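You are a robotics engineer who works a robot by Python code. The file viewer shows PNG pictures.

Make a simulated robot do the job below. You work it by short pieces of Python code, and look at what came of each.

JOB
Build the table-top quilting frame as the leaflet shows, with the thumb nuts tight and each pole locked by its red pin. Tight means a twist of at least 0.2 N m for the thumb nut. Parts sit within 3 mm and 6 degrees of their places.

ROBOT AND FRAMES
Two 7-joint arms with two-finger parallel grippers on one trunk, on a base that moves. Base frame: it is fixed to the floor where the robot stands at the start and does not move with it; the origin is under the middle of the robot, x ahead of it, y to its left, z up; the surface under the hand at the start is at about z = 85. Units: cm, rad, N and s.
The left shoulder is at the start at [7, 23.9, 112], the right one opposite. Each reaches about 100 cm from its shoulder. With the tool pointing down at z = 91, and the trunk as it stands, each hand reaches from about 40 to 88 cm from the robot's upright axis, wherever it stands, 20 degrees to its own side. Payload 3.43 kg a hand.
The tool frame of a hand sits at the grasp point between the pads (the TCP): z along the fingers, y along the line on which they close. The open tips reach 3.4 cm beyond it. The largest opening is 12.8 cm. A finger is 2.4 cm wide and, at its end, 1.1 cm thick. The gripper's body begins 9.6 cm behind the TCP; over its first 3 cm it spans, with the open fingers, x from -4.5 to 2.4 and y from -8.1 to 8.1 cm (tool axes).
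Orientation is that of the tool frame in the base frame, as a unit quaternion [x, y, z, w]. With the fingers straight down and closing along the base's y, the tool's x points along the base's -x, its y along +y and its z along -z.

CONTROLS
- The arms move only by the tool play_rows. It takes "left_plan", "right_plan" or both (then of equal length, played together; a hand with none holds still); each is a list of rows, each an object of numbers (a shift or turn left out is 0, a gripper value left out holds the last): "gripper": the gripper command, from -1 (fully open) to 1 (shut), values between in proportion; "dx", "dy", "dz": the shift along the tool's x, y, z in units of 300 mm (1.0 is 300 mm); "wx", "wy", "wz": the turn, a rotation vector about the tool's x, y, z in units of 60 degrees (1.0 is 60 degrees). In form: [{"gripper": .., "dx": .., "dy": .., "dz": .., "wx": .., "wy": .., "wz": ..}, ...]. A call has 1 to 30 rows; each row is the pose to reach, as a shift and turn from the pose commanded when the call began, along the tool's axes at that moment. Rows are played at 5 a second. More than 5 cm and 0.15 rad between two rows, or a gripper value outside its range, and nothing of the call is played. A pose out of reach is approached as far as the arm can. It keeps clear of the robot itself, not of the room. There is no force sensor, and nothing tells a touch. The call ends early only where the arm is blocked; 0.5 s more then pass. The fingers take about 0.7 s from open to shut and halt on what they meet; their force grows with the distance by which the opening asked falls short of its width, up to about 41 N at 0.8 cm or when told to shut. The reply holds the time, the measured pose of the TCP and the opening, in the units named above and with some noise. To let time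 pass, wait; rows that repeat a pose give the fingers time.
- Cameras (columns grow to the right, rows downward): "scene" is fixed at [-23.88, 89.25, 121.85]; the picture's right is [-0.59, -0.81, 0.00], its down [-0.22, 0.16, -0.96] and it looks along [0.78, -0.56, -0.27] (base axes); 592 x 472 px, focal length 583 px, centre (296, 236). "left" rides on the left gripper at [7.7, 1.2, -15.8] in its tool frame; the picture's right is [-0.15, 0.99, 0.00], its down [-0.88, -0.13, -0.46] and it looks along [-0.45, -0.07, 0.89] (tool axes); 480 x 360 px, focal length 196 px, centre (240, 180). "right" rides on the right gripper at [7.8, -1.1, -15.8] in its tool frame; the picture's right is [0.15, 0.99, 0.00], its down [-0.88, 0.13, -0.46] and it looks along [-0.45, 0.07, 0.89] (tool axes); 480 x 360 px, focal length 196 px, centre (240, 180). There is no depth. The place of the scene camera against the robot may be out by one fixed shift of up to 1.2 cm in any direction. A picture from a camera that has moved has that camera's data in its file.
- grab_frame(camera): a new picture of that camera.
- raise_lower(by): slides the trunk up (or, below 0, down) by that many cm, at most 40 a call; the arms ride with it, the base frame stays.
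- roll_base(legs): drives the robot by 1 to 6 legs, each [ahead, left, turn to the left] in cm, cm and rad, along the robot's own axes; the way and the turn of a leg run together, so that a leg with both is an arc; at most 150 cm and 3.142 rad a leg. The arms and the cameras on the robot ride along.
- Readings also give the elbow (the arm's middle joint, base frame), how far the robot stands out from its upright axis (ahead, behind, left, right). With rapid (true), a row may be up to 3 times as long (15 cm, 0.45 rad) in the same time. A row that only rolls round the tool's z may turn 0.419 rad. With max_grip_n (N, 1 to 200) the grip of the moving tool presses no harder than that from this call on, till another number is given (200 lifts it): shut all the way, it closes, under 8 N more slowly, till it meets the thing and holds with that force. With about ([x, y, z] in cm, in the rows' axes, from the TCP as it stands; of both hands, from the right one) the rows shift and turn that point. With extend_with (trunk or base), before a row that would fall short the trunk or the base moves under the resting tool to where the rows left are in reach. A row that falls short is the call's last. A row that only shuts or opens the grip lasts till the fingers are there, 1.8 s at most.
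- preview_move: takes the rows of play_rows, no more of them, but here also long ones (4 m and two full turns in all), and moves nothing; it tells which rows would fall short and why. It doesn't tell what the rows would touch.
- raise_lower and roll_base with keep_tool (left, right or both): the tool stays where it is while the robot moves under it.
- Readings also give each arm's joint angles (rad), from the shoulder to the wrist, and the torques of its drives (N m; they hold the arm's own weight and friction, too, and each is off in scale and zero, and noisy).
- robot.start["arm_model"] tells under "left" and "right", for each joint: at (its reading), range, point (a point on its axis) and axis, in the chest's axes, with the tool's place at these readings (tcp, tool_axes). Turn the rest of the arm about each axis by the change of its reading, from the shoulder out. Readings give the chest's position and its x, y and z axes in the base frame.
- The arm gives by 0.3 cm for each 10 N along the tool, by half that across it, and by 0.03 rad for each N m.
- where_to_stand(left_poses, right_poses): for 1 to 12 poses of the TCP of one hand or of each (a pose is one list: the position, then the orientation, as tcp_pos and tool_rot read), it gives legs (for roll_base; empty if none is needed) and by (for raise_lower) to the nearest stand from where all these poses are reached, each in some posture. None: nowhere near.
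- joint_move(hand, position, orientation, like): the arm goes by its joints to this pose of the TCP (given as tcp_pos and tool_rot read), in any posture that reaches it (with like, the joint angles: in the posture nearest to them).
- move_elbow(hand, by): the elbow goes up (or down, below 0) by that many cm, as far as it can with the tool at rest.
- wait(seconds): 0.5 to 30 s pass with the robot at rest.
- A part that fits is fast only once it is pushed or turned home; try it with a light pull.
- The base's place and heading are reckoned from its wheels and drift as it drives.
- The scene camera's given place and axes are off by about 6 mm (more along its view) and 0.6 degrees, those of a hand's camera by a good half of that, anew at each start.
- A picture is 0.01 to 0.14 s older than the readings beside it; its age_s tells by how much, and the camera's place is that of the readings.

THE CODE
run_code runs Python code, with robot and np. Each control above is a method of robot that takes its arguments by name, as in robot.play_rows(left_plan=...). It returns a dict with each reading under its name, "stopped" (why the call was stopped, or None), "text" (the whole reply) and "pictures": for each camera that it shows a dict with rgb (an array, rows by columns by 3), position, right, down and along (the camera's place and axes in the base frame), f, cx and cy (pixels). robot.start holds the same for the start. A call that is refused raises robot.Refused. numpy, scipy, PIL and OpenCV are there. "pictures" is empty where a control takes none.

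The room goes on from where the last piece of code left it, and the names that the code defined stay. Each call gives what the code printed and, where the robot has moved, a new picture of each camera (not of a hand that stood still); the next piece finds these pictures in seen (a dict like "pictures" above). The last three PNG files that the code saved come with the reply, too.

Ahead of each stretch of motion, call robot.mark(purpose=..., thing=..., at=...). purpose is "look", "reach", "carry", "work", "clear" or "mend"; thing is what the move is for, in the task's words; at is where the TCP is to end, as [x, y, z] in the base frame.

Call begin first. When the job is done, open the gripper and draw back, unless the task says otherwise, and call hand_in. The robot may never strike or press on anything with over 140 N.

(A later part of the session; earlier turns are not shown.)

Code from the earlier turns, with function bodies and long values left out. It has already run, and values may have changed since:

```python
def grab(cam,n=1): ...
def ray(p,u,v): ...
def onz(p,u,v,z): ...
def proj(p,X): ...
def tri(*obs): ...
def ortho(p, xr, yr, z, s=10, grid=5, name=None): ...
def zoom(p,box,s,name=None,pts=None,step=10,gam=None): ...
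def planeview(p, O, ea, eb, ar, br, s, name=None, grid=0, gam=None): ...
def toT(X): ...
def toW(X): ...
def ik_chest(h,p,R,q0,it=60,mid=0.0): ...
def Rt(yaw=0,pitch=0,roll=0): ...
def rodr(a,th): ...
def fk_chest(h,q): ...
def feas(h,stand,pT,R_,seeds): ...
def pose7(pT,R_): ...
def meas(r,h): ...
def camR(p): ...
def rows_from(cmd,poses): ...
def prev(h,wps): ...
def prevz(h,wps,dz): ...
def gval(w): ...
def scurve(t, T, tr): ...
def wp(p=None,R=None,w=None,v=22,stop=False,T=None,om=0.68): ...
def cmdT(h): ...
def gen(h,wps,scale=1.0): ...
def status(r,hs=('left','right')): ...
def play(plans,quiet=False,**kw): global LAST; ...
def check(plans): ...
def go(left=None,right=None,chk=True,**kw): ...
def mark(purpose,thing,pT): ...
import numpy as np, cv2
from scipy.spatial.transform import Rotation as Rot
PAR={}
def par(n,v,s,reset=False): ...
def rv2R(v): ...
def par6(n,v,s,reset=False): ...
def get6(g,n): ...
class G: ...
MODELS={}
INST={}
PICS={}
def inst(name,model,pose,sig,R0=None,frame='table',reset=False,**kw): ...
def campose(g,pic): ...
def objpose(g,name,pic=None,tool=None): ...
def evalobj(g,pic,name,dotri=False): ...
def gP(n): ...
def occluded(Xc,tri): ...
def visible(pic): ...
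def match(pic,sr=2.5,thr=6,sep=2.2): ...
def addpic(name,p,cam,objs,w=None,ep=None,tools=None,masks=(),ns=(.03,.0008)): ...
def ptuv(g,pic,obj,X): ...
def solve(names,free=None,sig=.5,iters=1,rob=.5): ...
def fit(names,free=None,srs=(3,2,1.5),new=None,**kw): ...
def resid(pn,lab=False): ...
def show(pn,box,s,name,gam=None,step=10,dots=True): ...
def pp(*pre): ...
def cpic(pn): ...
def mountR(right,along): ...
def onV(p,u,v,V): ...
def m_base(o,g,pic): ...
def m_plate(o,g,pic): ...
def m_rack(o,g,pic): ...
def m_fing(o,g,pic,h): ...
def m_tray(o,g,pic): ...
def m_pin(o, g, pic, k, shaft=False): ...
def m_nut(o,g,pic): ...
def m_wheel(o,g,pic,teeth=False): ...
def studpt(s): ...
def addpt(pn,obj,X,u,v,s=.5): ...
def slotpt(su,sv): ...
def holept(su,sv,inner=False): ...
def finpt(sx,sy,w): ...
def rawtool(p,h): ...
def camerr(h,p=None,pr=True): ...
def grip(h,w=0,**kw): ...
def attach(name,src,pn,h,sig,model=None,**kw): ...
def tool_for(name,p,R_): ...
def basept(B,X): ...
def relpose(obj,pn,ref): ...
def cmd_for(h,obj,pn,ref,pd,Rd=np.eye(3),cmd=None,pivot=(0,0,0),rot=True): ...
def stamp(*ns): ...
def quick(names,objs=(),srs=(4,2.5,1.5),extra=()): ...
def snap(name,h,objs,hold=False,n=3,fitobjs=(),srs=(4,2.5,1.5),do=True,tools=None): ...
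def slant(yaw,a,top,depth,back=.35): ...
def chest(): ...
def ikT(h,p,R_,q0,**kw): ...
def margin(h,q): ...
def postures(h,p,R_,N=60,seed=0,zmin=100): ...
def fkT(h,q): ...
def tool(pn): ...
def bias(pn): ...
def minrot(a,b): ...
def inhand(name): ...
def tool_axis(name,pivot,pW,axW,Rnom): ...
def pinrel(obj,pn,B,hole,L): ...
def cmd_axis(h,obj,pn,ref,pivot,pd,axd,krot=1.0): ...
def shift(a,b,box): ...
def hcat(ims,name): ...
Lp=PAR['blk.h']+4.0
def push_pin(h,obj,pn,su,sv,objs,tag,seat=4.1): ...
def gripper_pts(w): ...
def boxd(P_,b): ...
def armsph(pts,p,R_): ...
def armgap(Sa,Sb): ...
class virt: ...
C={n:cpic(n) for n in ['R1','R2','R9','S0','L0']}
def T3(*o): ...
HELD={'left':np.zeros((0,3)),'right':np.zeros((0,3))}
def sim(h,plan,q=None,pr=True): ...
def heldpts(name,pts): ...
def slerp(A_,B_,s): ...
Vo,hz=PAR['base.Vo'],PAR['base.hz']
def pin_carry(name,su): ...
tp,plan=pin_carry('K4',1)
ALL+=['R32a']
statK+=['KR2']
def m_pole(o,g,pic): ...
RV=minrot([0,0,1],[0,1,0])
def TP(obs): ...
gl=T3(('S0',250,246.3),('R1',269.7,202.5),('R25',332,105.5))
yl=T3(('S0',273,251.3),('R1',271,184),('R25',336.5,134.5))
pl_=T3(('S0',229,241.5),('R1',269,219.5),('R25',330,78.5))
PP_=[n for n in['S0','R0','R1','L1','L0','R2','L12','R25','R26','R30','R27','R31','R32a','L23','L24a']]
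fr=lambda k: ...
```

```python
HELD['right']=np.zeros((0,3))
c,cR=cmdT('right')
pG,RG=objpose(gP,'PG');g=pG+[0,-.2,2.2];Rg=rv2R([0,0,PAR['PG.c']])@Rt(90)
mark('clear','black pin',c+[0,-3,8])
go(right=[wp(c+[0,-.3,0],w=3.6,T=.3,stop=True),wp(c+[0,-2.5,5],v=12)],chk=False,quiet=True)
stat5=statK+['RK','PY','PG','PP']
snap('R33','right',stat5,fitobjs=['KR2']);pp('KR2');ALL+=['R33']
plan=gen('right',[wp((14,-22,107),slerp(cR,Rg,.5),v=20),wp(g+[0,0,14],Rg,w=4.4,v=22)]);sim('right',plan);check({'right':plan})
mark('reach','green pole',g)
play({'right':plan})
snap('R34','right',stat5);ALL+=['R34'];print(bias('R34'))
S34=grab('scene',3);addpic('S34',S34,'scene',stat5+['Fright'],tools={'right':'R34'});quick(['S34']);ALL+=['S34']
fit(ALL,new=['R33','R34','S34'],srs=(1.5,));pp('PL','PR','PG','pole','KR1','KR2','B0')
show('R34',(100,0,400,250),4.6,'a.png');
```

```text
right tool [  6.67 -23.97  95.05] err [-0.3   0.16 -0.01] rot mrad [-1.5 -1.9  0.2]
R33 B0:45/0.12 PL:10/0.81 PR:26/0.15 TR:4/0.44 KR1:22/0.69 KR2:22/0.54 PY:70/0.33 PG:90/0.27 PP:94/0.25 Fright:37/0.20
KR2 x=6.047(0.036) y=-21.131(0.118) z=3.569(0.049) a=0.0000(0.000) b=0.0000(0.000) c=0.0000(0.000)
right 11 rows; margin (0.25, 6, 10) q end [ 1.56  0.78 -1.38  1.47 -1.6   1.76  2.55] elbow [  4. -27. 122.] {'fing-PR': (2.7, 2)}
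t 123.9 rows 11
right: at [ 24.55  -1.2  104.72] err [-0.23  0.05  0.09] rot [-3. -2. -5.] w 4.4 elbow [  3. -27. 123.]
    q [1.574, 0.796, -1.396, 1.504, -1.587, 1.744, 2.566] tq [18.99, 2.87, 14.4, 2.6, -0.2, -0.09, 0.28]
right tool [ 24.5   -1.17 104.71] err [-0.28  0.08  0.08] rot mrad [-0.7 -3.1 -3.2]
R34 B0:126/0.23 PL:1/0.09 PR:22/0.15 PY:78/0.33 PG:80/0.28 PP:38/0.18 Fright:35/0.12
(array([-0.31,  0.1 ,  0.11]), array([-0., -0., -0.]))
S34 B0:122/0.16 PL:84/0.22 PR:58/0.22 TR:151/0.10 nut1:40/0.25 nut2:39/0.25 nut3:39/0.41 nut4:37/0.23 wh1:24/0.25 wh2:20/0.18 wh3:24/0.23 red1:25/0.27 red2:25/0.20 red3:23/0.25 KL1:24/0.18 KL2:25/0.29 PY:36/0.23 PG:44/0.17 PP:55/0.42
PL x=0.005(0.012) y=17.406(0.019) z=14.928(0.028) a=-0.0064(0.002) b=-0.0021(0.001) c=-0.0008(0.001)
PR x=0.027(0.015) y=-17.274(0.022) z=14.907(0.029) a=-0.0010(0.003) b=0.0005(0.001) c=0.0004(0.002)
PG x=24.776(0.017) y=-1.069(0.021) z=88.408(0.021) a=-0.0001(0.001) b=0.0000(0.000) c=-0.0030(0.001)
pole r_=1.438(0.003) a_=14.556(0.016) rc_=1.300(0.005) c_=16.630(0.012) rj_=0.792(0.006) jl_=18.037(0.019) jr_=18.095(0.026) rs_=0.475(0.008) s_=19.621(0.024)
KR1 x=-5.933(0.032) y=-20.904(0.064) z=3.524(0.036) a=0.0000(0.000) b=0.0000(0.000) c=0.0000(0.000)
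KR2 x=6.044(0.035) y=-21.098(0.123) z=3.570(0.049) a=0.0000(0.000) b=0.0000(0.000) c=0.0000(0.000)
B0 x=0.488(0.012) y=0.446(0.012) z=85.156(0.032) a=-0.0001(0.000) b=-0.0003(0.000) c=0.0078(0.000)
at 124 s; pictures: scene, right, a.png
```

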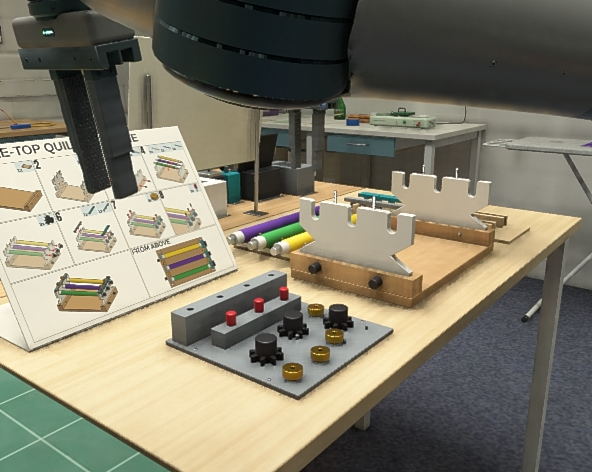

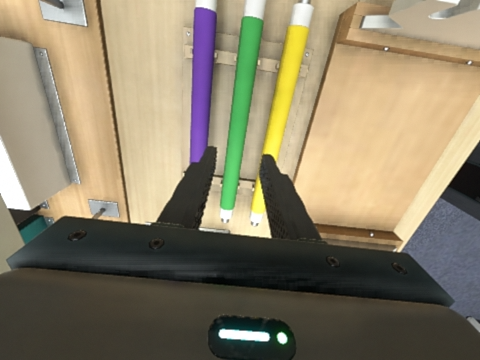

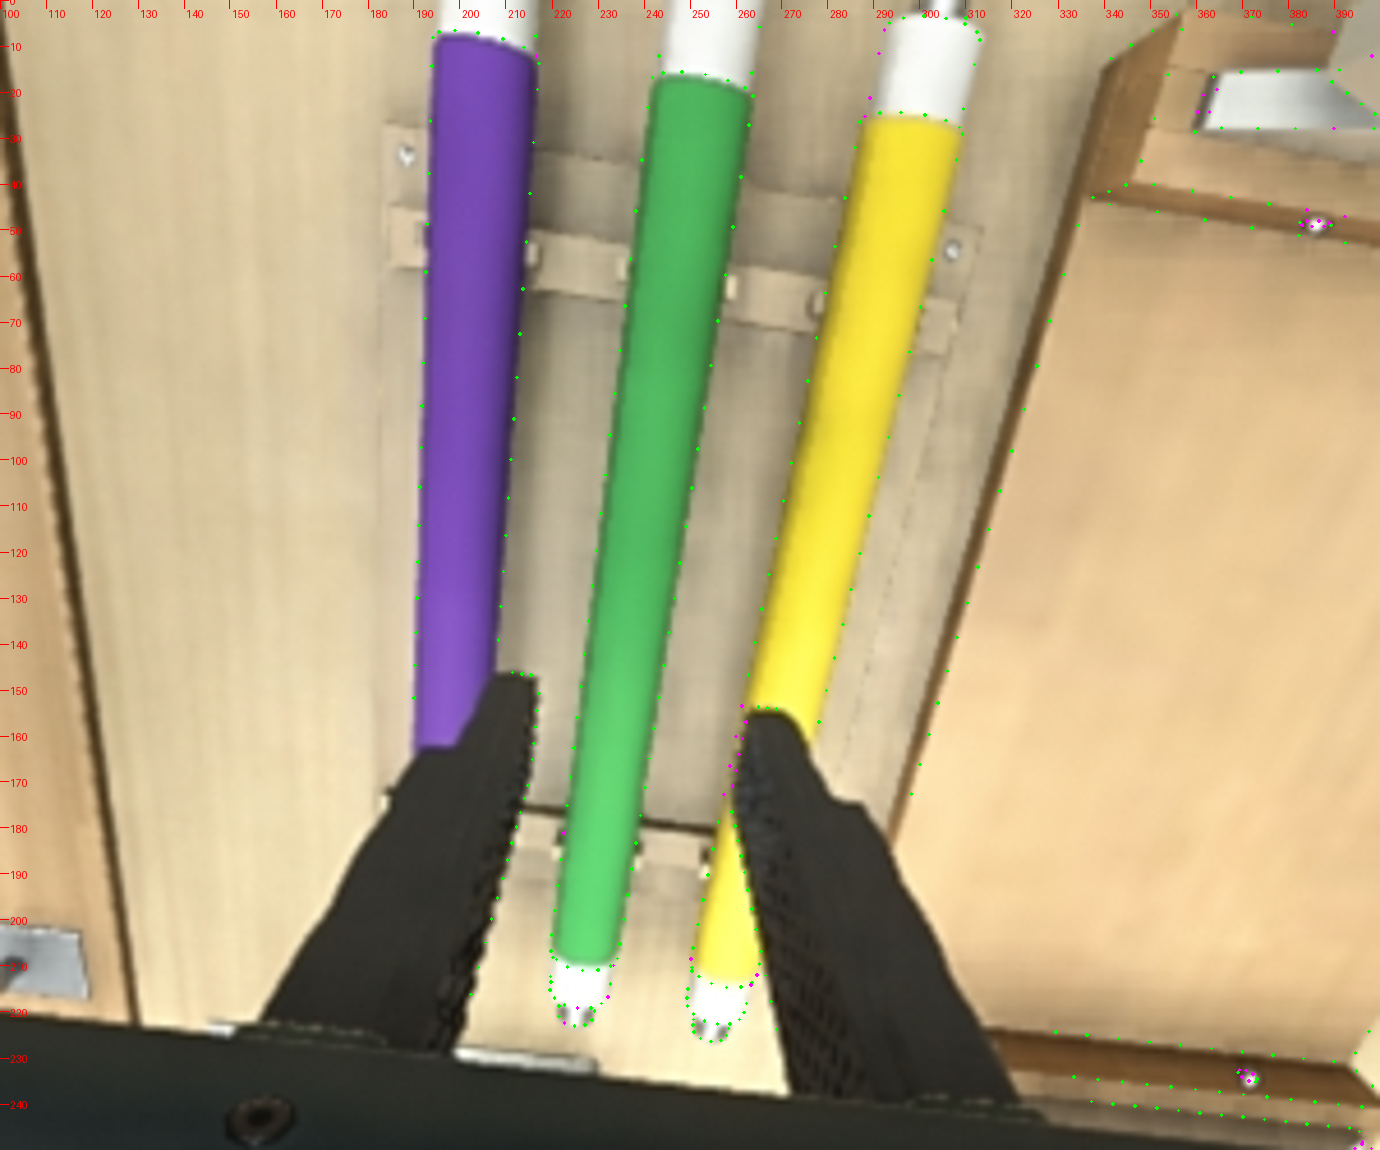

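```python
C['R34']=cpic('R34')
xs=[onz(C['R34'],*uv,86.97) for uv in[(184,45),(184,58),(308,64.5),(306,77.5),(245,179.5)]];print(np.array(xs))
for k,v,s in[('u0',15.6,.3),('u1',34,.3),('v0',xs[0][1],.3),('v1',xs[1][1],.3),('w0',8.3,.5),('w1',9.8,.5),('z',86.97,.05)]: par('prack.'+k,v,s,True)
def m_prack(o,g,pic):
    T=lambda k:g('prack.'+k)
    for a,b in(('v0','v1'),('w0','w1')):
        for k in(a,b): o.line([T('u0'),T(k),T('z')],[T('u1'),T(k),T('z')],40,'bar')
        o.box([T('u0'),T(a),85.7],[T('u1'),T(b),T('z')],edges=False)
MODELS['prack']=m_prack;inst('PK','prack',[0,0,0,0,0,-.002],[0,0,0,0,0,.005])
PICS['R34']['objs'].append('PK');stat5.append('PK')
fit(['R34'],free=lambda k:k.startswith(('prack','PK.')),srs=(3,2,1.5));pp('prack','PK')
e,er=bias('R34');pG,RG=objpose(gP,'PG');g=pG+[0,-.2,2.2];Rg=rv2R([0,0,PAR['PG.c']])@Rt(90)
go(right=[wp(g-e+[0,0,3.5],rv2R(-er*.7)@Rg,v=16),wp(g-e,v=8)])
snap('R35','right',stat5);print('tool - goal',tool('R35')[0]-g,bias('R35'));ALL+=['R35'];pp('n.R35')
show('R35',(100,0,480,250),3.7,'a.png');show('R34',(170,20,330,200),5,'b.png');
```

```text
[[ 33.76 -11.83  86.97]
 [ 33.75 -10.26  86.97]
 [ 15.85 -11.95  86.97]
 [ 15.65 -10.29  86.97]
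 [ 22.12   7.87  86.97]]
prack u0=15.600(0.300) u1=34.000(0.300) v0=-11.797(0.053) v1=-10.318(0.054) w0=8.171(0.062) w1=9.622(0.077) z=86.968(0.050)
PK x=0.000(0.000) y=0.000(0.000) z=0.000(0.000) a=0.0000(0.000) b=0.0000(0.000) c=-0.0020(0.002)
t 126.0 rows 8
right: at [25.06 -1.45 90.49] err [-0.03 -0.1  -0.01] rot [-7.  0.  3.] w 4.4 elbow [  3. -27. 116.]
    q [1.374, 0.789, -1.461, 1.471, -1.71, 1.527, 2.529] tq [19.01, 4.08, 13.98, 3.43, -0.21, 0.12, 0.2]
right tool [25.01 -1.29 90.47] err [-0.08  0.06 -0.03] rot mrad [-3.3  0.1  1. ]
R35 B0:21/0.18 PY:22/0.51 PG:34/0.15 PP:21/0.22 PK:49/0.29 Fright:39/0.11
tool - goal [ 0.17 -0.13 -0.16] (array([-0.14, -0.05, -0.05]), array([-0.,  0.,  0.]))
n.R35 x=-0.065(0.008) y=-0.105(0.009) z=-0.022(0.015) a=0.0014(0.001) b=0.0018(0.001) c=0.0004(0.001)
at 126 s; pictures: scene, right, a.png, b.png
```

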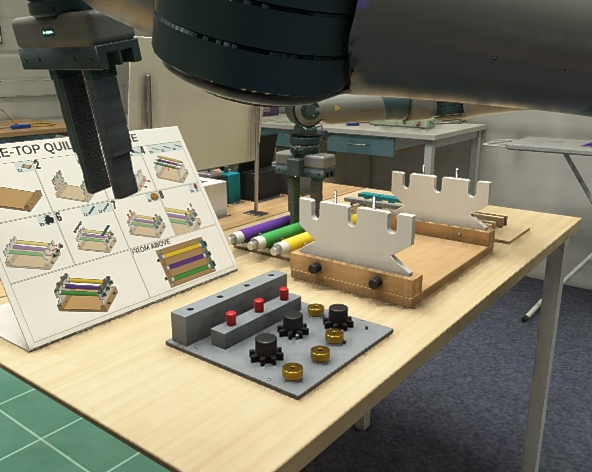

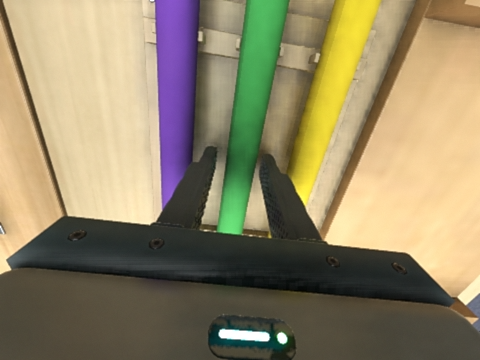

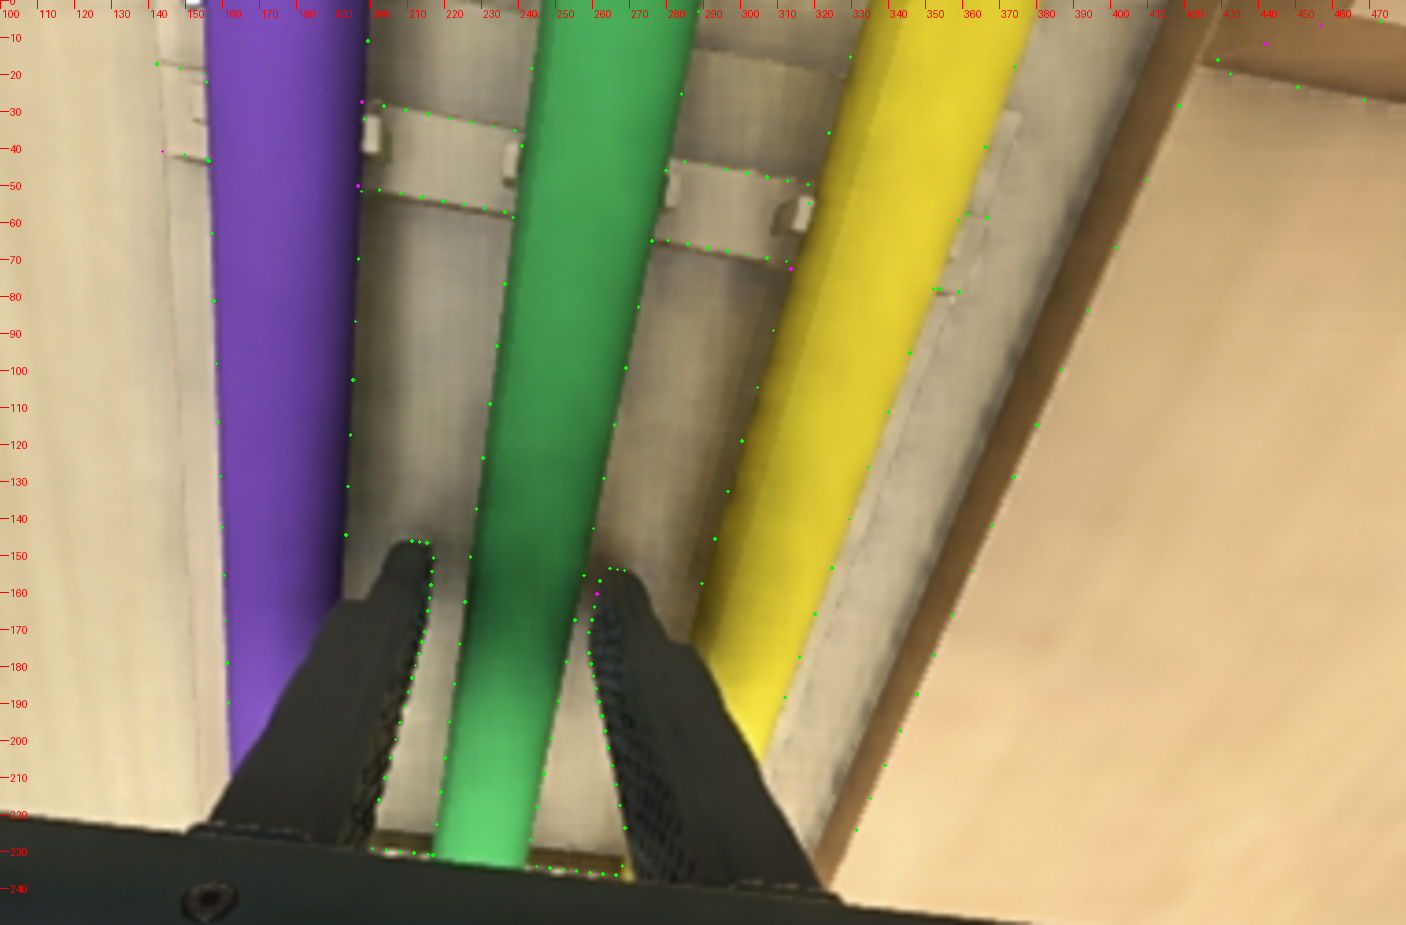

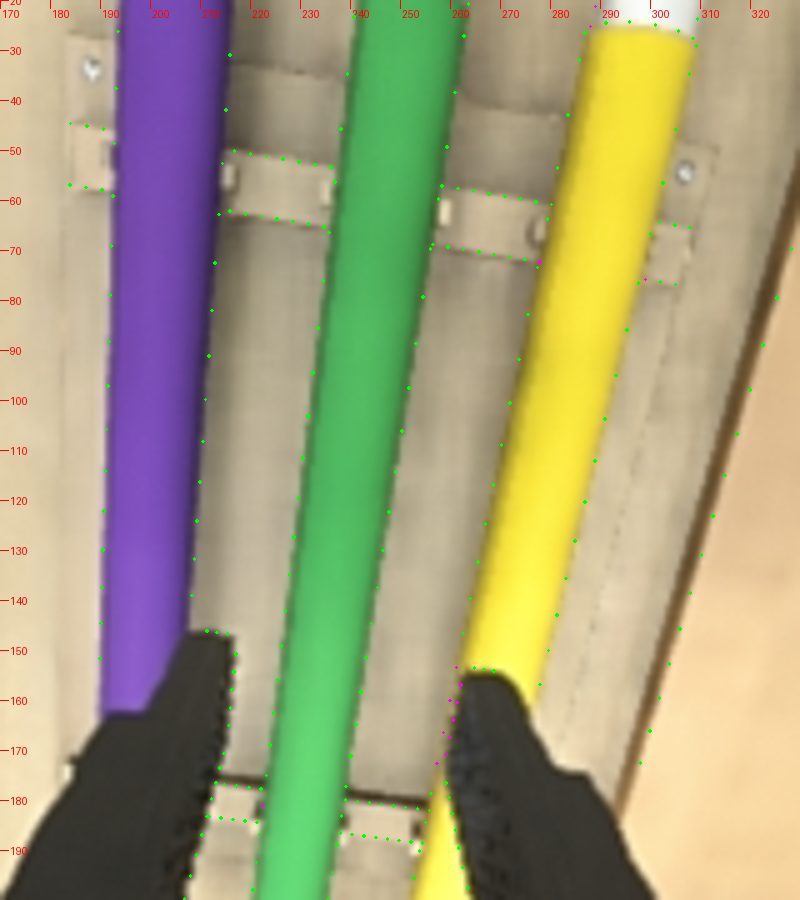

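```python
def notch(pl,k):
    p,R_=objpose(gP,pl); return p+R_@[k*PAR['plate.nU'],0,0]
def pole_goal(k,dz):
    a,b=notch('PL',k),notch('PR',k); ax=(a-b)/np.linalg.norm(a-b); return (a+b)/2+[0,0,dz],ax
def pole_rel(name,pn,k):
    p,R_=objpose(gP,name,PICS[pn],campose(gP,PICS[pn])[2]);c,ax=pole_goal(k,0);Rb=objpose(gP,'B0')[1]
    print('centre',Rb.T@(p-c),'left end',Rb.T@(p+R_[:,2]*17.3-c-ax*17.3),'right end',Rb.T@(p-R_[:,2]*17.3-c+ax*17.3));return Rb.T@(p-c)
def take_pole(src,name,pn,k,tag,statics):
    grip('right',0)
    pic=snap(tag+'a','right',statics+[src],True,do=False);pic['objs'].remove(src)
    quick([tag+'a']);print(bias(tag+'a'))
    attach(name,src,tag+'a','right',[.02,.04,.05,.002,.004,.003]);par(name+'.y',.02,.04,True)
    I=INST[name];ax=I['R0'][:,2].copy();ax2=ax*[1,0,1];I['R0']=minrot(ax,ax2)@I['R0'];pic['objs'].append(name);quick([tag+'a'],[name],srs=(3,1.5));pp(name)
    HELD['right']=heldpts(name,[[0,0,z] for z in np.linspace(-19.6,18,30)])
    cg,ax=pole_goal(k,1.85);tp,tR=tool_axis(name,[0,0,0],cg,ax,Rt(90));c,cR=cmdT('right');tp=tp-ePole
    plan=gen('right',[wp(c+[0,0,3],v=8),wp([min(c[0],21)-1,tp[1],107.8],tR,v=20),wp([tp[0]+.5,tp[1],107.8],v=22),wp(tp,v=8)]);sim('right',plan);check({'right':plan})
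    mark('carry',{'PG':'green','PP':'purple','PY':'yellow'}[src]+' pole',tp-[0,0,4.2])
    play({'right':plan})
    snap(tag+'b','right',statics+[name],True,fitobjs=[name]);print(bias(tag+'b'))
    snap(tag+'s','scene',statics+[name,'Fright'],do=False,tools={'right':tag+'b'});quick([tag+'a',tag+'b',tag+'s'],[name],srs=(2,1.5));pp(name,'n.'+tag+'b')
    pole_rel(name,tag+'b',k)
ePole=np.array([-.2,-.03,.05])
stat5=[s for s in stat5 if s!='PG']
take_pole('PG','PGh','R35',-1,'R36',stat5)
show('R36b',(60,0,480,250),3.4,'a.png');show('R36s',(350,150,510,240),9,'b.png');
```

```text
t 126.6 rows 1
right: at [25.01 -1.47 90.5 ] err [-0.07 -0.12 -0.  ] rot [-7.  0.  4.] w 2.7 elbow [  3. -27. 116.]
    q [1.374, 0.791, -1.461, 1.471, -1.709, 1.529, 2.525] tq [19.68, 3.92, 14.78, 2.15, -0.29, 0.04, 0.27]
right tool [24.81 -1.51 90.54] err [-0.28 -0.15  0.04] rot mrad [-4.8  1.5  4.1]
R36a B0:23/0.35 PY:22/0.54 PP:26/0.12 PK:49/0.32
(array([-0.21, -0.08, -0.08]), array([-0.01,  0.  ,  0.  ]))
R36a B0:23/0.22 PY:22/0.67 PP:26/0.12 PK:43/0.31 PGh:29/0.14
PGh x=-0.372(0.020) y=0.008(0.013) z=2.012(0.046) a=-0.0000(0.002) b=0.0009(0.004) c=0.0051(0.002)
right 16 rows; margin (-0.28, 3, 15) q end [ 2.57  0.56 -2.56  2.5  -1.24  0.76  2.99] elbow [ -8. -24. 152.] {'fing-table': (2.4, 0), 'fing-poles': (0.0, 0), 'held-poles': (0.0, 0), 'held-PL': (1.8, 15), 'held-PR': (1.8, 15)}
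Traceback (most recent call last):
  File "code61", line 25, in <module>
    take_pole('PG','PGh','R35',-1,'R36',stat5)
    ~~~~~~~~~^^^^^^^^^^^^^^^^^^^^^^^^^^^^^^^^^
  File "code61", line 17, in take_pole
    plan=gen('right',[wp(c+[0,0,3],v=8),wp([min(c[0],21)-1,tp[1],107.8],tR,v=20),wp([tp[0]+.5,tp[1],107.8],v=22),wp(tp,v=8)]);sim('right',plan);check({'right':plan})
                                                                                                                                                ~~~~~^^^^^^^^^^^^^^^^
  File "code18", line 59, in check
    if 'every row is in reach' not in t or 'short' in t: raise RuntimeError(t)
                                                         ^^^^^^^^^^^^^^^^^^^^^
RuntimeError: right hand would fall short: row 12, 13, 14, 15, 16 (row 12: joint 3, 7 at its end (1 is at the shoulder); short by 0.9 cm and 0.0 rad; the last pose is in reach with the trunk moved by -5.0 cm; with extend_with the robot looks for a place from which the rows are in reach)
at 127 s; pictures: scene, right
```

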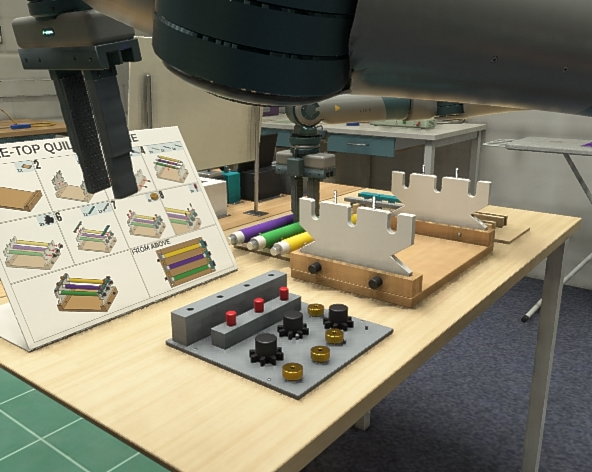

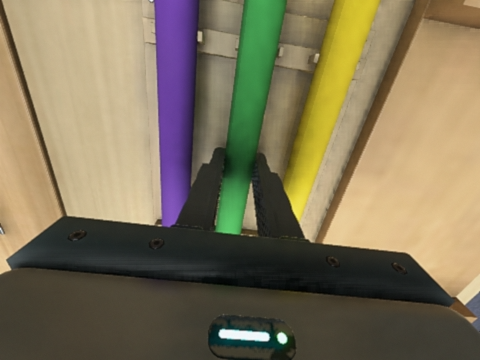

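```python
def pole_plan(name,k,phi):
    cg,ax=pole_goal(k,1.85);Rn=rv2R([0,np.radians(phi),0])@Rt(90);tp,tR=tool_axis(name,[0,0,0],cg,ax,Rn);c,cR=cmdT('right');tp=tp-ePole
    return tp,gen('right',[wp(c+[0,0,3],v=8),wp([min(c[0],21)-1,tp[1],107.8],slerp(cR,tR,.3),v=20),wp([tp[0]+.5,tp[1],107.6],tR,v=22),wp(tp,v=8)])
for phi in(10,15,20,25,30,-15):
    tp,plan=pole_plan('PGh',-1,phi);print(phi,plan[-1][1][:,2]);sim('right',plan)
    try: check({'right':plan+[(plan[-1][0]-[0,0,4.3],plan[-1][1],0)]});print('  ok')
    except RuntimeError as ex: print('  ',ex)
```

```text
10 [-0.17 -0.   -0.98]
right 16 rows; margin (0.01, 7, 9) q end [ 2.45  0.66 -2.55  2.39 -1.06  0.91  2.99] elbow [ -5. -27. 147.] {'fing-table': (2.4, 0), 'fing-poles': (0.0, 0), 'held-poles': (0.0, 0), 'held-PL': (1.8, 15), 'held-PR': (1.8, 15)}
   right hand would fall short: row 17 (row 17: joint 3, 7 at its end (1 is at the shoulder); short by 2.3 cm and 0.017 rad; another posture of the arm reaches the last pose; with extend_with the robot looks for a place from which the rows are in reach)
15 [-0.26 -0.01 -0.97]
right 16 rows; margin (0.01, 7, 9) q end [ 2.3   0.78 -2.36  2.33 -1.04  1.1   2.99] elbow [ -3. -30. 142.] {'fing-table': (2.4, 0), 'fing-poles': (0.0, 0), 'held-poles': (0.0, 0), 'held-PL': (1.8, 15), 'held-PR': (1.8, 15)}
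  ok
20 [-0.34 -0.01 -0.94]
right 16 rows; margin (0.01, 7, 10) q end [ 2.13  0.86 -2.17  2.27 -1.02  1.26  2.99] elbow [ -2. -32. 137.] {'fing-table': (2.4, 0), 'fing-poles': (0.0, 0), 'held-poles': (0.0, 0), 'held-PL': (1.8, 15), 'held-PR': (1.8, 15)}
  ok
25 [-0.42 -0.01 -0.91]
right 16 rows; margin (0.01, 7, 10) q end [ 1.96  0.9  -1.99  2.21 -0.99  1.4   2.99] elbow [ -1. -32. 132.] {'fing-table': (2.4, 0), 'fing-poles': (0.0, 0), 'held-poles': (0.0, 0), 'held-PL': (1.8, 15), 'held-PR': (1.8, 15)}
  ok
30 [-0.5  -0.01 -0.87]
right 16 rows; margin (0.01, 7, 10) q end [ 1.81  0.92 -1.82  2.15 -0.96  1.51  2.99] elbow [ -0. -33. 128.] {'fing-table': (2.4, 0), 'fing-poles': (0.0, 0), 'held-poles': (0.0, 0), 'held-PL': (1.8, 15), 'held-PR': (1.8, 15)}
  ok
-15 [ 0.26 -0.   -0.97]
right 16 rows; margin (-0.83, 1, 13) q end [ 2.55  0.56 -2.56  2.5   1.41 -0.87  0.57] elbow [ -8. -23. 152.] {'fing-table': (2.4, 0), 'fing-poles': (0.0, 0), 'held-poles': (0.0, 0), 'held-PL': (1.8, 15), 'held-PR': (1.8, 15)}
   right hand would fall short: row 10, 11, 12, 13, 14, 15, 16, 17 (row 10: joint 3, 7 at its end (1 is at the shoulder); short by 1.2 cm and 0.017 rad; the last pose is in reach with the trunk moved by -20.0 cm; with extend_with the robot looks for a place from which the rows are in reach)
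at 127 s; pictures: scene
```

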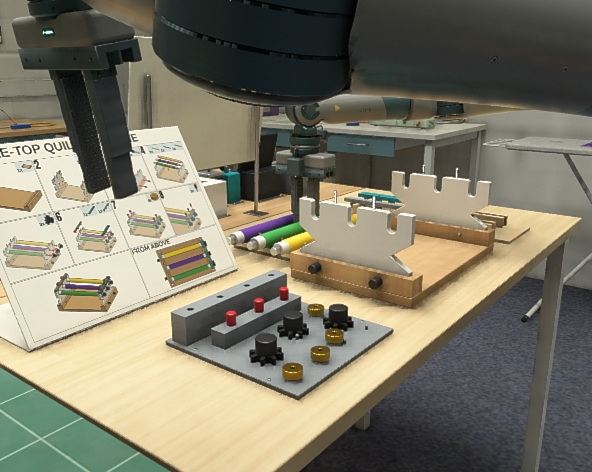

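```python
def carry_pole(name,k,phi,tag,statics,thing):
    tp,plan=pole_plan(name,k,phi);sim('right',plan);check({'right':plan+[(plan[-1][0]-[0,0,4.3],plan[-1][1],0)]})
    mark('carry',thing,tp-[0,0,4.2])
    play({'right':plan})
    snap(tag+'b','right',statics+[name],True,fitobjs=[name]);print(bias(tag+'b'))
    snap(tag+'s','scene',statics+[name,'Fright'],do=False,tools={'right':tag+'b'});quick([tag+'a',tag+'b',tag+'s'],[name],srs=(3,2,1.5));pp(name,'n.'+tag+'b')
    pole_rel(name,tag+'b',k)
carry_pole('PGh',-1,33,'R36',stat5,'green pole')
show('R36b',(60,0,480,250),3.4,'a.png');show('R36s',(370,165,510,240),10,'b.png');
```

```text
right 16 rows; margin (0.01, 7, 10) q end [ 1.73  0.93 -1.74  2.12 -0.94  1.57  2.99] elbow [  0. -33. 126.] {'fing-table': (2.4, 0), 'fing-poles': (0.0, 0), 'held-poles': (0.0, 0), 'held-PL': (1.8, 15), 'held-PR': (1.8, 15)}
t 130.4 rows 16
right: at [ -5.89   0.27 103.54] err [-0.2   0.14 -0.01] rot [-3.  2. -2.] w 2.7 elbow [ -0. -33. 126.]
    q [1.74, 0.937, -1.747, 2.131, -0.937, 1.564, 2.995] tq [14.91, 1.24, 13.71, 1.71, 0.38, 0.08, 0.24]
right tool [ -5.91   0.34 103.51] err [-0.22  0.21 -0.04] rot mrad [-1.8  1.6 -3.7]
R36b B0:25/0.22 PGh:29/0.16
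(array([-0.18,  0.23, -0.06]), array([-0.,  0., -0.]))
R36a B0:23/0.22 PY:22/0.67 PP:26/0.12 PK:43/0.31 PGh:29/0.13
R36b B0:24/0.25 PGh:29/0.14
R36s B0:123/0.16 PL:83/0.23 PR:34/0.23 TR:153/0.09 nut1:40/0.25 nut2:42/0.27 nut3:40/0.39 nut4:38/0.14 wh1:25/0.20 wh2:20/0.17 wh3:24/0.23 red1:25/0.24 red2:25/0.20 red3:23/0.27 KL1:25/0.16 KL2:25/0.17 PY:37/0.37 PP:67/0.22 PK:19/0.51 PGh:79/0.24
PGh x=-0.372(0.020) y=0.010(0.009) z=2.002(0.029) a=-0.0000(0.002) b=0.0027(0.002) c=0.0052(0.001)
n.R36b x=0.044(0.027) y=0.027(0.032) z=-0.000(0.028) a=0.0003(0.001) b=-0.0006(0.001) c=-0.0001(0.001)
centre [0.03 0.26 1.77] left end [0.08 0.26 1.72] right end [-0.02  0.26  1.82]
at 130 s; pictures: scene, right, a.png, b.png
```

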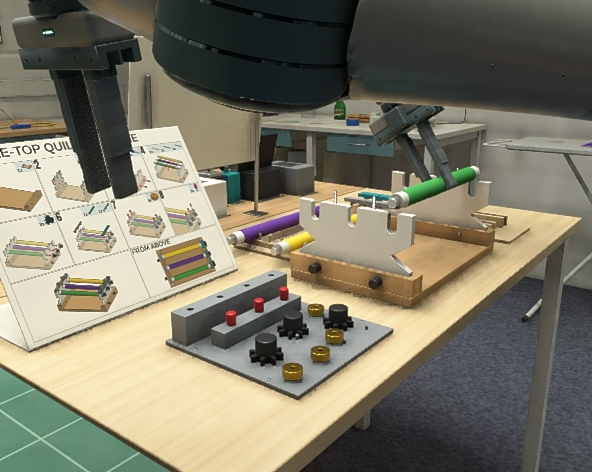

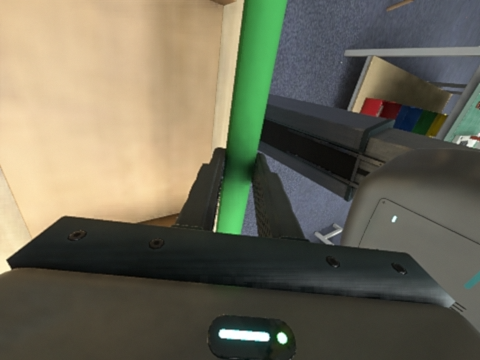

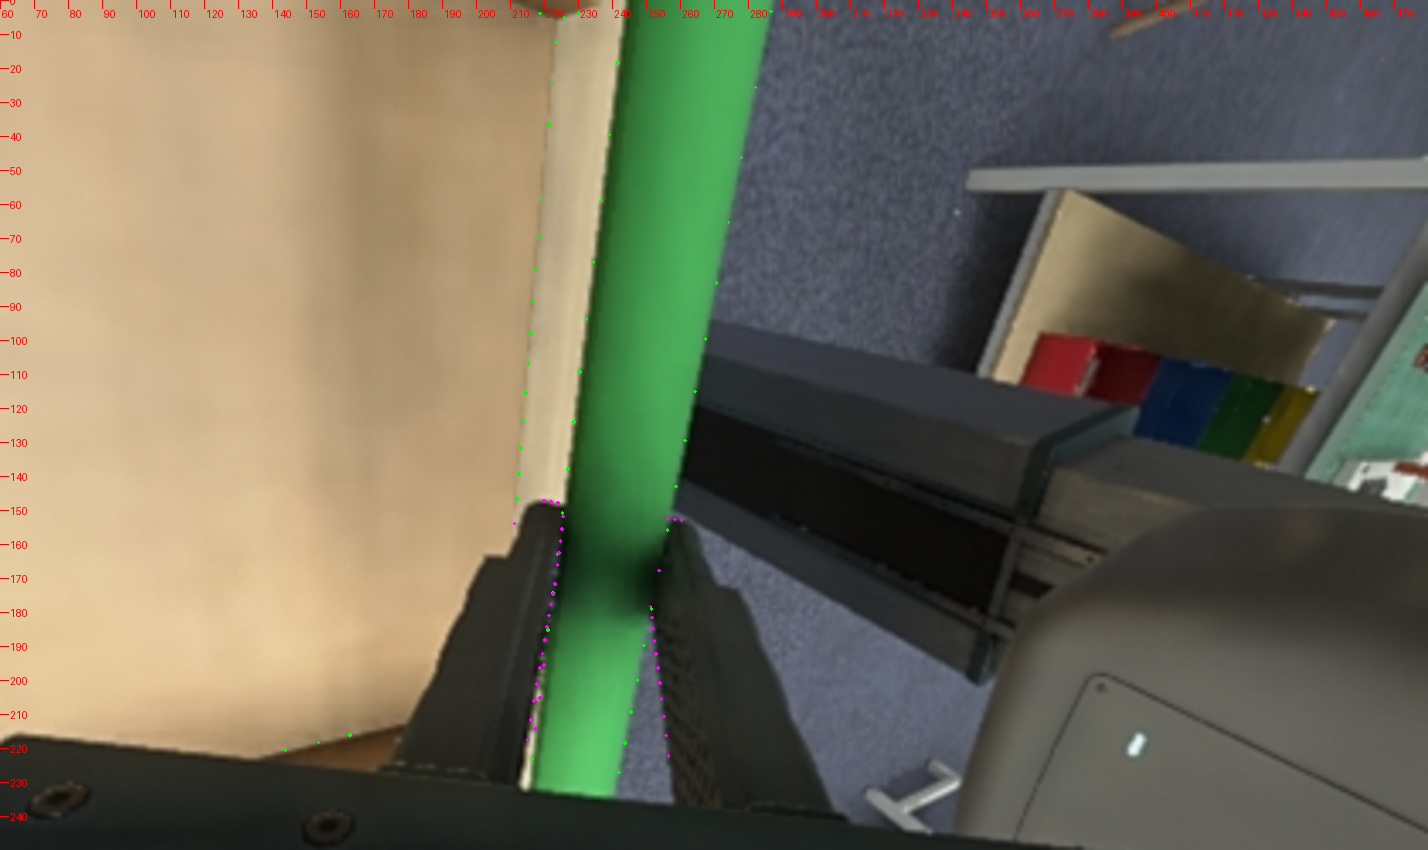

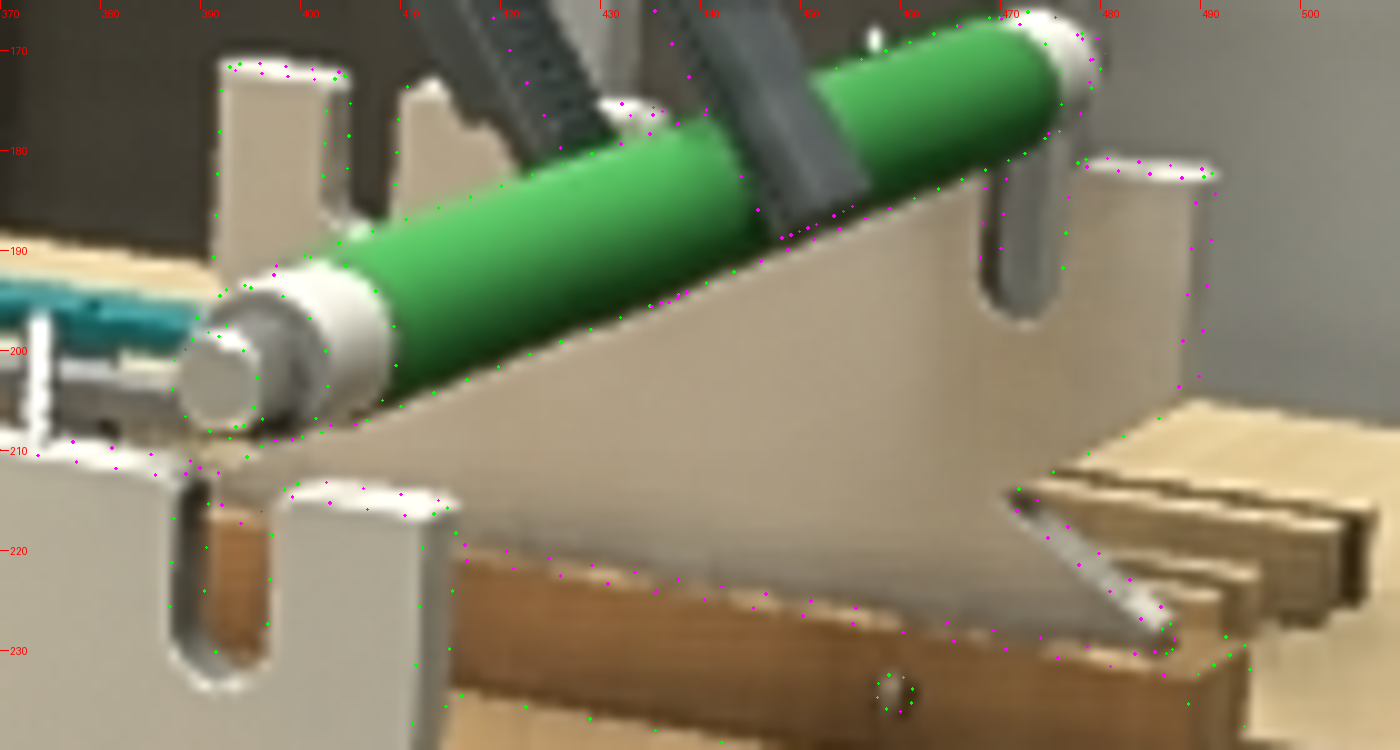

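```python
def pole_cmd(name,pn,k,dz,krot=.7):
    cg,ax=pole_goal(k,dz);pic=PICS[pn];p,R_=objpose(gP,name,pic,campose(gP,pic)[2]);D=rv2R(Rot.from_matrix(minrot(R_[:,2],ax)).as_rotvec()*krot)
    return cmd_for('right',name,pn,None,cg,D@R_)
def seat_pole(name,k,tag,statics):
    p1,R1_=pole_cmd(name,tag+'b',k,1.5);p2,_=pole_cmd(name,tag+'b',k,.3)
    go(right=[wp(p1,R1_,T=.35),wp(p2,v=2.5)])
    snap(tag+'c','right',statics+[name],True,fitobjs=[]);
    snap(tag+'t','scene',statics+[name,'Fright'],do=False,tools={'right':tag+'c'});quick([tag+'c',tag+'t'],[],srs=(3,2,1.5));print(bias(tag+'c'))
    d=pole_rel(name,tag+'c',k);p,R_=objpose(gP,name,PICS[tag+'c'],tool(tag+'c'))
    if d[2]>.48 or abs(R_[2,2])>.012: print('CAUGHT?');return
    p2,R2_=pole_cmd(name,tag+'c',k,-2.6,0.3)
    go(right=[wp(p2,R2_,v=3.5)])
    snap(tag+'d','right',statics+[name],True,fitobjs=[]);
    snap(tag+'u','scene',statics+[name,'Fright'],do=False,tools={'right':tag+'d'});quick([tag+'d',tag+'u'],[],srs=(3,2,1.5));print(bias(tag+'d'))
    d=pole_rel(name,tag+'d',k)
seat_pole('PGh',-1,'R36',stat5)
show([n for n in PICS if n in('R36t','R36u')][-1],(370,165,510,240),10,'b.png');
```

```text
t 131.9 rows 6
right: at [ -5.76  -0.15 102.24] err [-0.05 -0.02  0.16] rot [-14.   2.  -9.] w 2.7 elbow [ -0. -33. 126.]
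    q [1.717, 0.946, -1.759, 2.133, -0.967, 1.555, 2.99] tq [13.87, 1.76, 12.65, 2.02, 0.03, -0.19, -0.31]
right tool [ -5.76  -0.08 102.19] err [-0.05  0.05  0.11] rot mrad [-12.3   1.2  -9.6]
R36c B0:24/0.14 PGh:28/0.33
R36c B0:24/0.17 PGh:28/0.33
R36t B0:120/0.18 PL:82/0.36 PR:36/0.19 TR:153/0.10 nut1:41/0.26 nut2:41/0.27 nut3:40/0.36 nut4:38/0.23 wh1:25/0.25 wh2:21/0.19 wh3:24/0.23 red1:25/0.25 red2:25/0.20 red3:23/0.27 KL1:24/0.17 KL2:25/0.15 PY:38/0.35 PP:67/0.24 PK:21/0.44 PGh:63/0.71
(array([-0.14,  0.08,  0.08]), array([-0.01,  0.  , -0.01]))
centre [ 0.04 -0.17  0.42] left end [ 0.14 -0.17  0.18] right end [-0.06 -0.17  0.65]
CAUGHT?
at 132 s; pictures: scene, right, b.png
```

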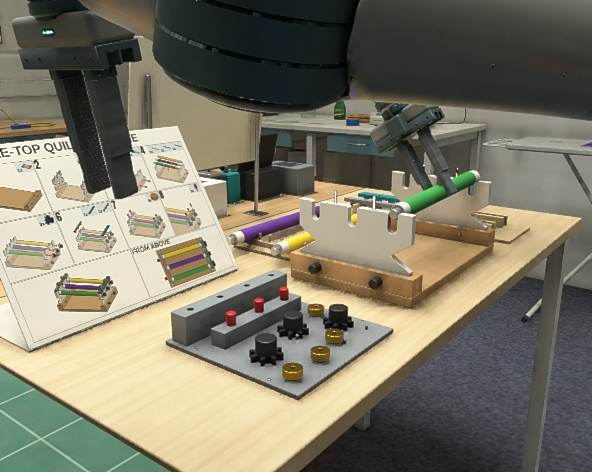

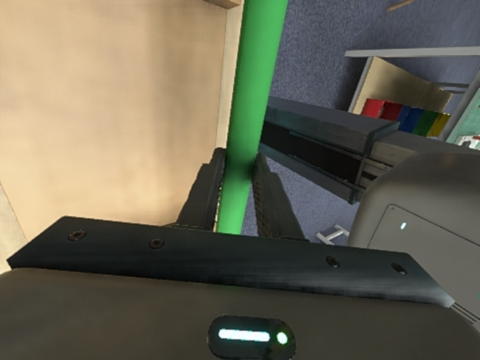

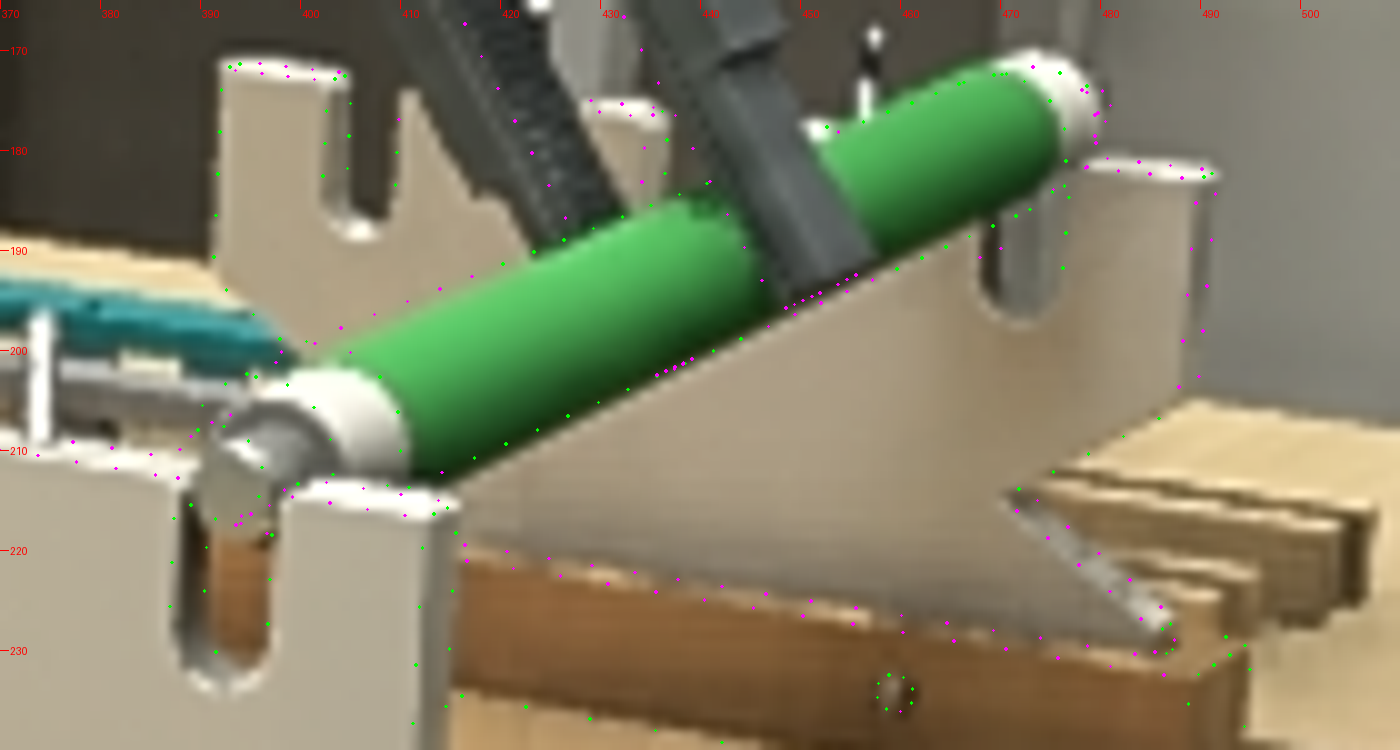

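```python
def reclone(new,old,sig):
    I=INST[old];v=get6(gP,old);inst(new,I['model'],[*v[:3],0,0,0],sig,R0=rv2R(v[3:])@I['R0'],frame=I['frame'],reset=True,**I['kw'])
def swap(pn,old,new): PICS[pn]['objs']=[new if o==old else o for o in PICS[pn]['objs']];PICS[pn]['M'].pop(old,None)
reclone('PGh2','PGh',[.03,.02,.03,.001,.04,.005]);reclone('PL2','PL',[.06,.15,.02,.012,.002,.002])
for n in('R36c','R36t'): swap(n,'PGh','PGh2');swap(n,'PL','PL2')
quick(['R36c','R36t'],['PGh2','PL2']);pp('PGh2','PL','PL2');pole_rel('PGh2','R36c',-1)
c,cR=cmdT('right')
mark('mend','green pole',c+[0,.22,0])
go(right=[wp(c+[0,.24,0],T=.4)],chk=False)
reclone('PGh3','PGh2',[.03,.02,.03,.001,.02,.005]);reclone('PL3','PL2',[.06,.15,.02,.012,.002,.002])
stat5=['PL3' if s=='PL' else s for s in stat5]
snap('R37','right',stat5+['PGh3'],True,do=False);snap('S37','scene',stat5+['PGh3','Fright'],do=False,tools={'right':'R37'})
quick(['R37','S37'],['PGh3','PL3']);pp('PGh3','PL3');pole_rel('PGh3','R37',-1);print(bias('R37'))
show('S37',(370,165,510,240),10,'b.png');
```

```text
R36c B0:24/0.15 PGh2:29/0.10
R36t B0:120/0.18 PL2:81/0.27 PR:40/0.20 TR:153/0.10 nut1:41/0.26 nut2:41/0.27 nut3:40/0.36 nut4:38/0.23 wh1:25/0.25 wh2:21/0.19 wh3:24/0.23 red1:25/0.25 red2:25/0.20 red3:23/0.27 KL1:24/0.17 KL2:25/0.15 PY:38/0.35 PP:67/0.24 PK:21/0.44 PGh2:76/0.17
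PGh2 x=-0.369(0.029) y=0.012(0.009) z=2.026(0.023) a=0.0000(0.001) b=0.0227(0.002) c=0.0019(0.001)
PL x=0.005(0.012) y=17.406(0.019) z=14.928(0.028) a=-0.0064(0.002) b=-0.0021(0.001) c=-0.0008(0.001)
PL2 x=-0.025(0.036) y=17.349(0.066) z=14.929(0.018) a=0.0003(0.007) b=-0.0012(0.002) c=0.0003(0.002)
centre [ 0.01 -0.2   0.39] left end [-0.06 -0.21 -0.16] right end [ 0.09 -0.19  0.94]
t 133.0 rows 4
right: at [ -5.84  -0.04 102.1 ] err [-0.12 -0.15  0.02] rot [-13.  -0. -11.] w 2.7 elbow [ -0. -33. 126.]
    q [1.717, 0.939, -1.759, 2.133, -0.967, 1.552, 2.995] tq [13.91, 0.2, 13.43, 1.88, 0.12, -0.32, -0.1]
right tool [ -6.06   0.03 102.16] err [-0.34 -0.07  0.08] rot mrad [-12.4   0.   -9.6]
R37 B0:21/0.37 PGh3:29/0.11
S37 B0:119/0.19 PL3:82/0.26 PR:40/0.47 TR:153/0.09 nut1:41/0.26 nut2:41/0.26 nut3:40/0.34 nut4:37/0.22 wh1:25/0.25 wh2:21/0.19 wh3:24/0.23 red1:25/0.24 red2:25/0.21 red3:23/0.26 KL1:25/0.20 KL2:25/0.15 PY:37/0.35 PP:68/0.21 PK:19/0.49 PGh3:81/0.15
PGh3 x=-0.380(0.029) y=0.004(0.009) z=2.021(0.023) a=0.0000(0.001) b=0.0039(0.002) c=0.0016(0.001)
PL3 x=-0.041(0.035) y=17.372(0.065) z=14.928(0.018) a=-0.0010(0.007) b=-0.0010(0.002) c=0.0004(0.002)
centre [-0.05  0.02  0.35] left end [-0.12  0.01 -0.26] right end [0.02 0.03 0.96]
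(array([-0.23,  0.02,  0.03]), array([-0.01, -0.  , -0.01]))
at 133 s; pictures: scene, b.png
```

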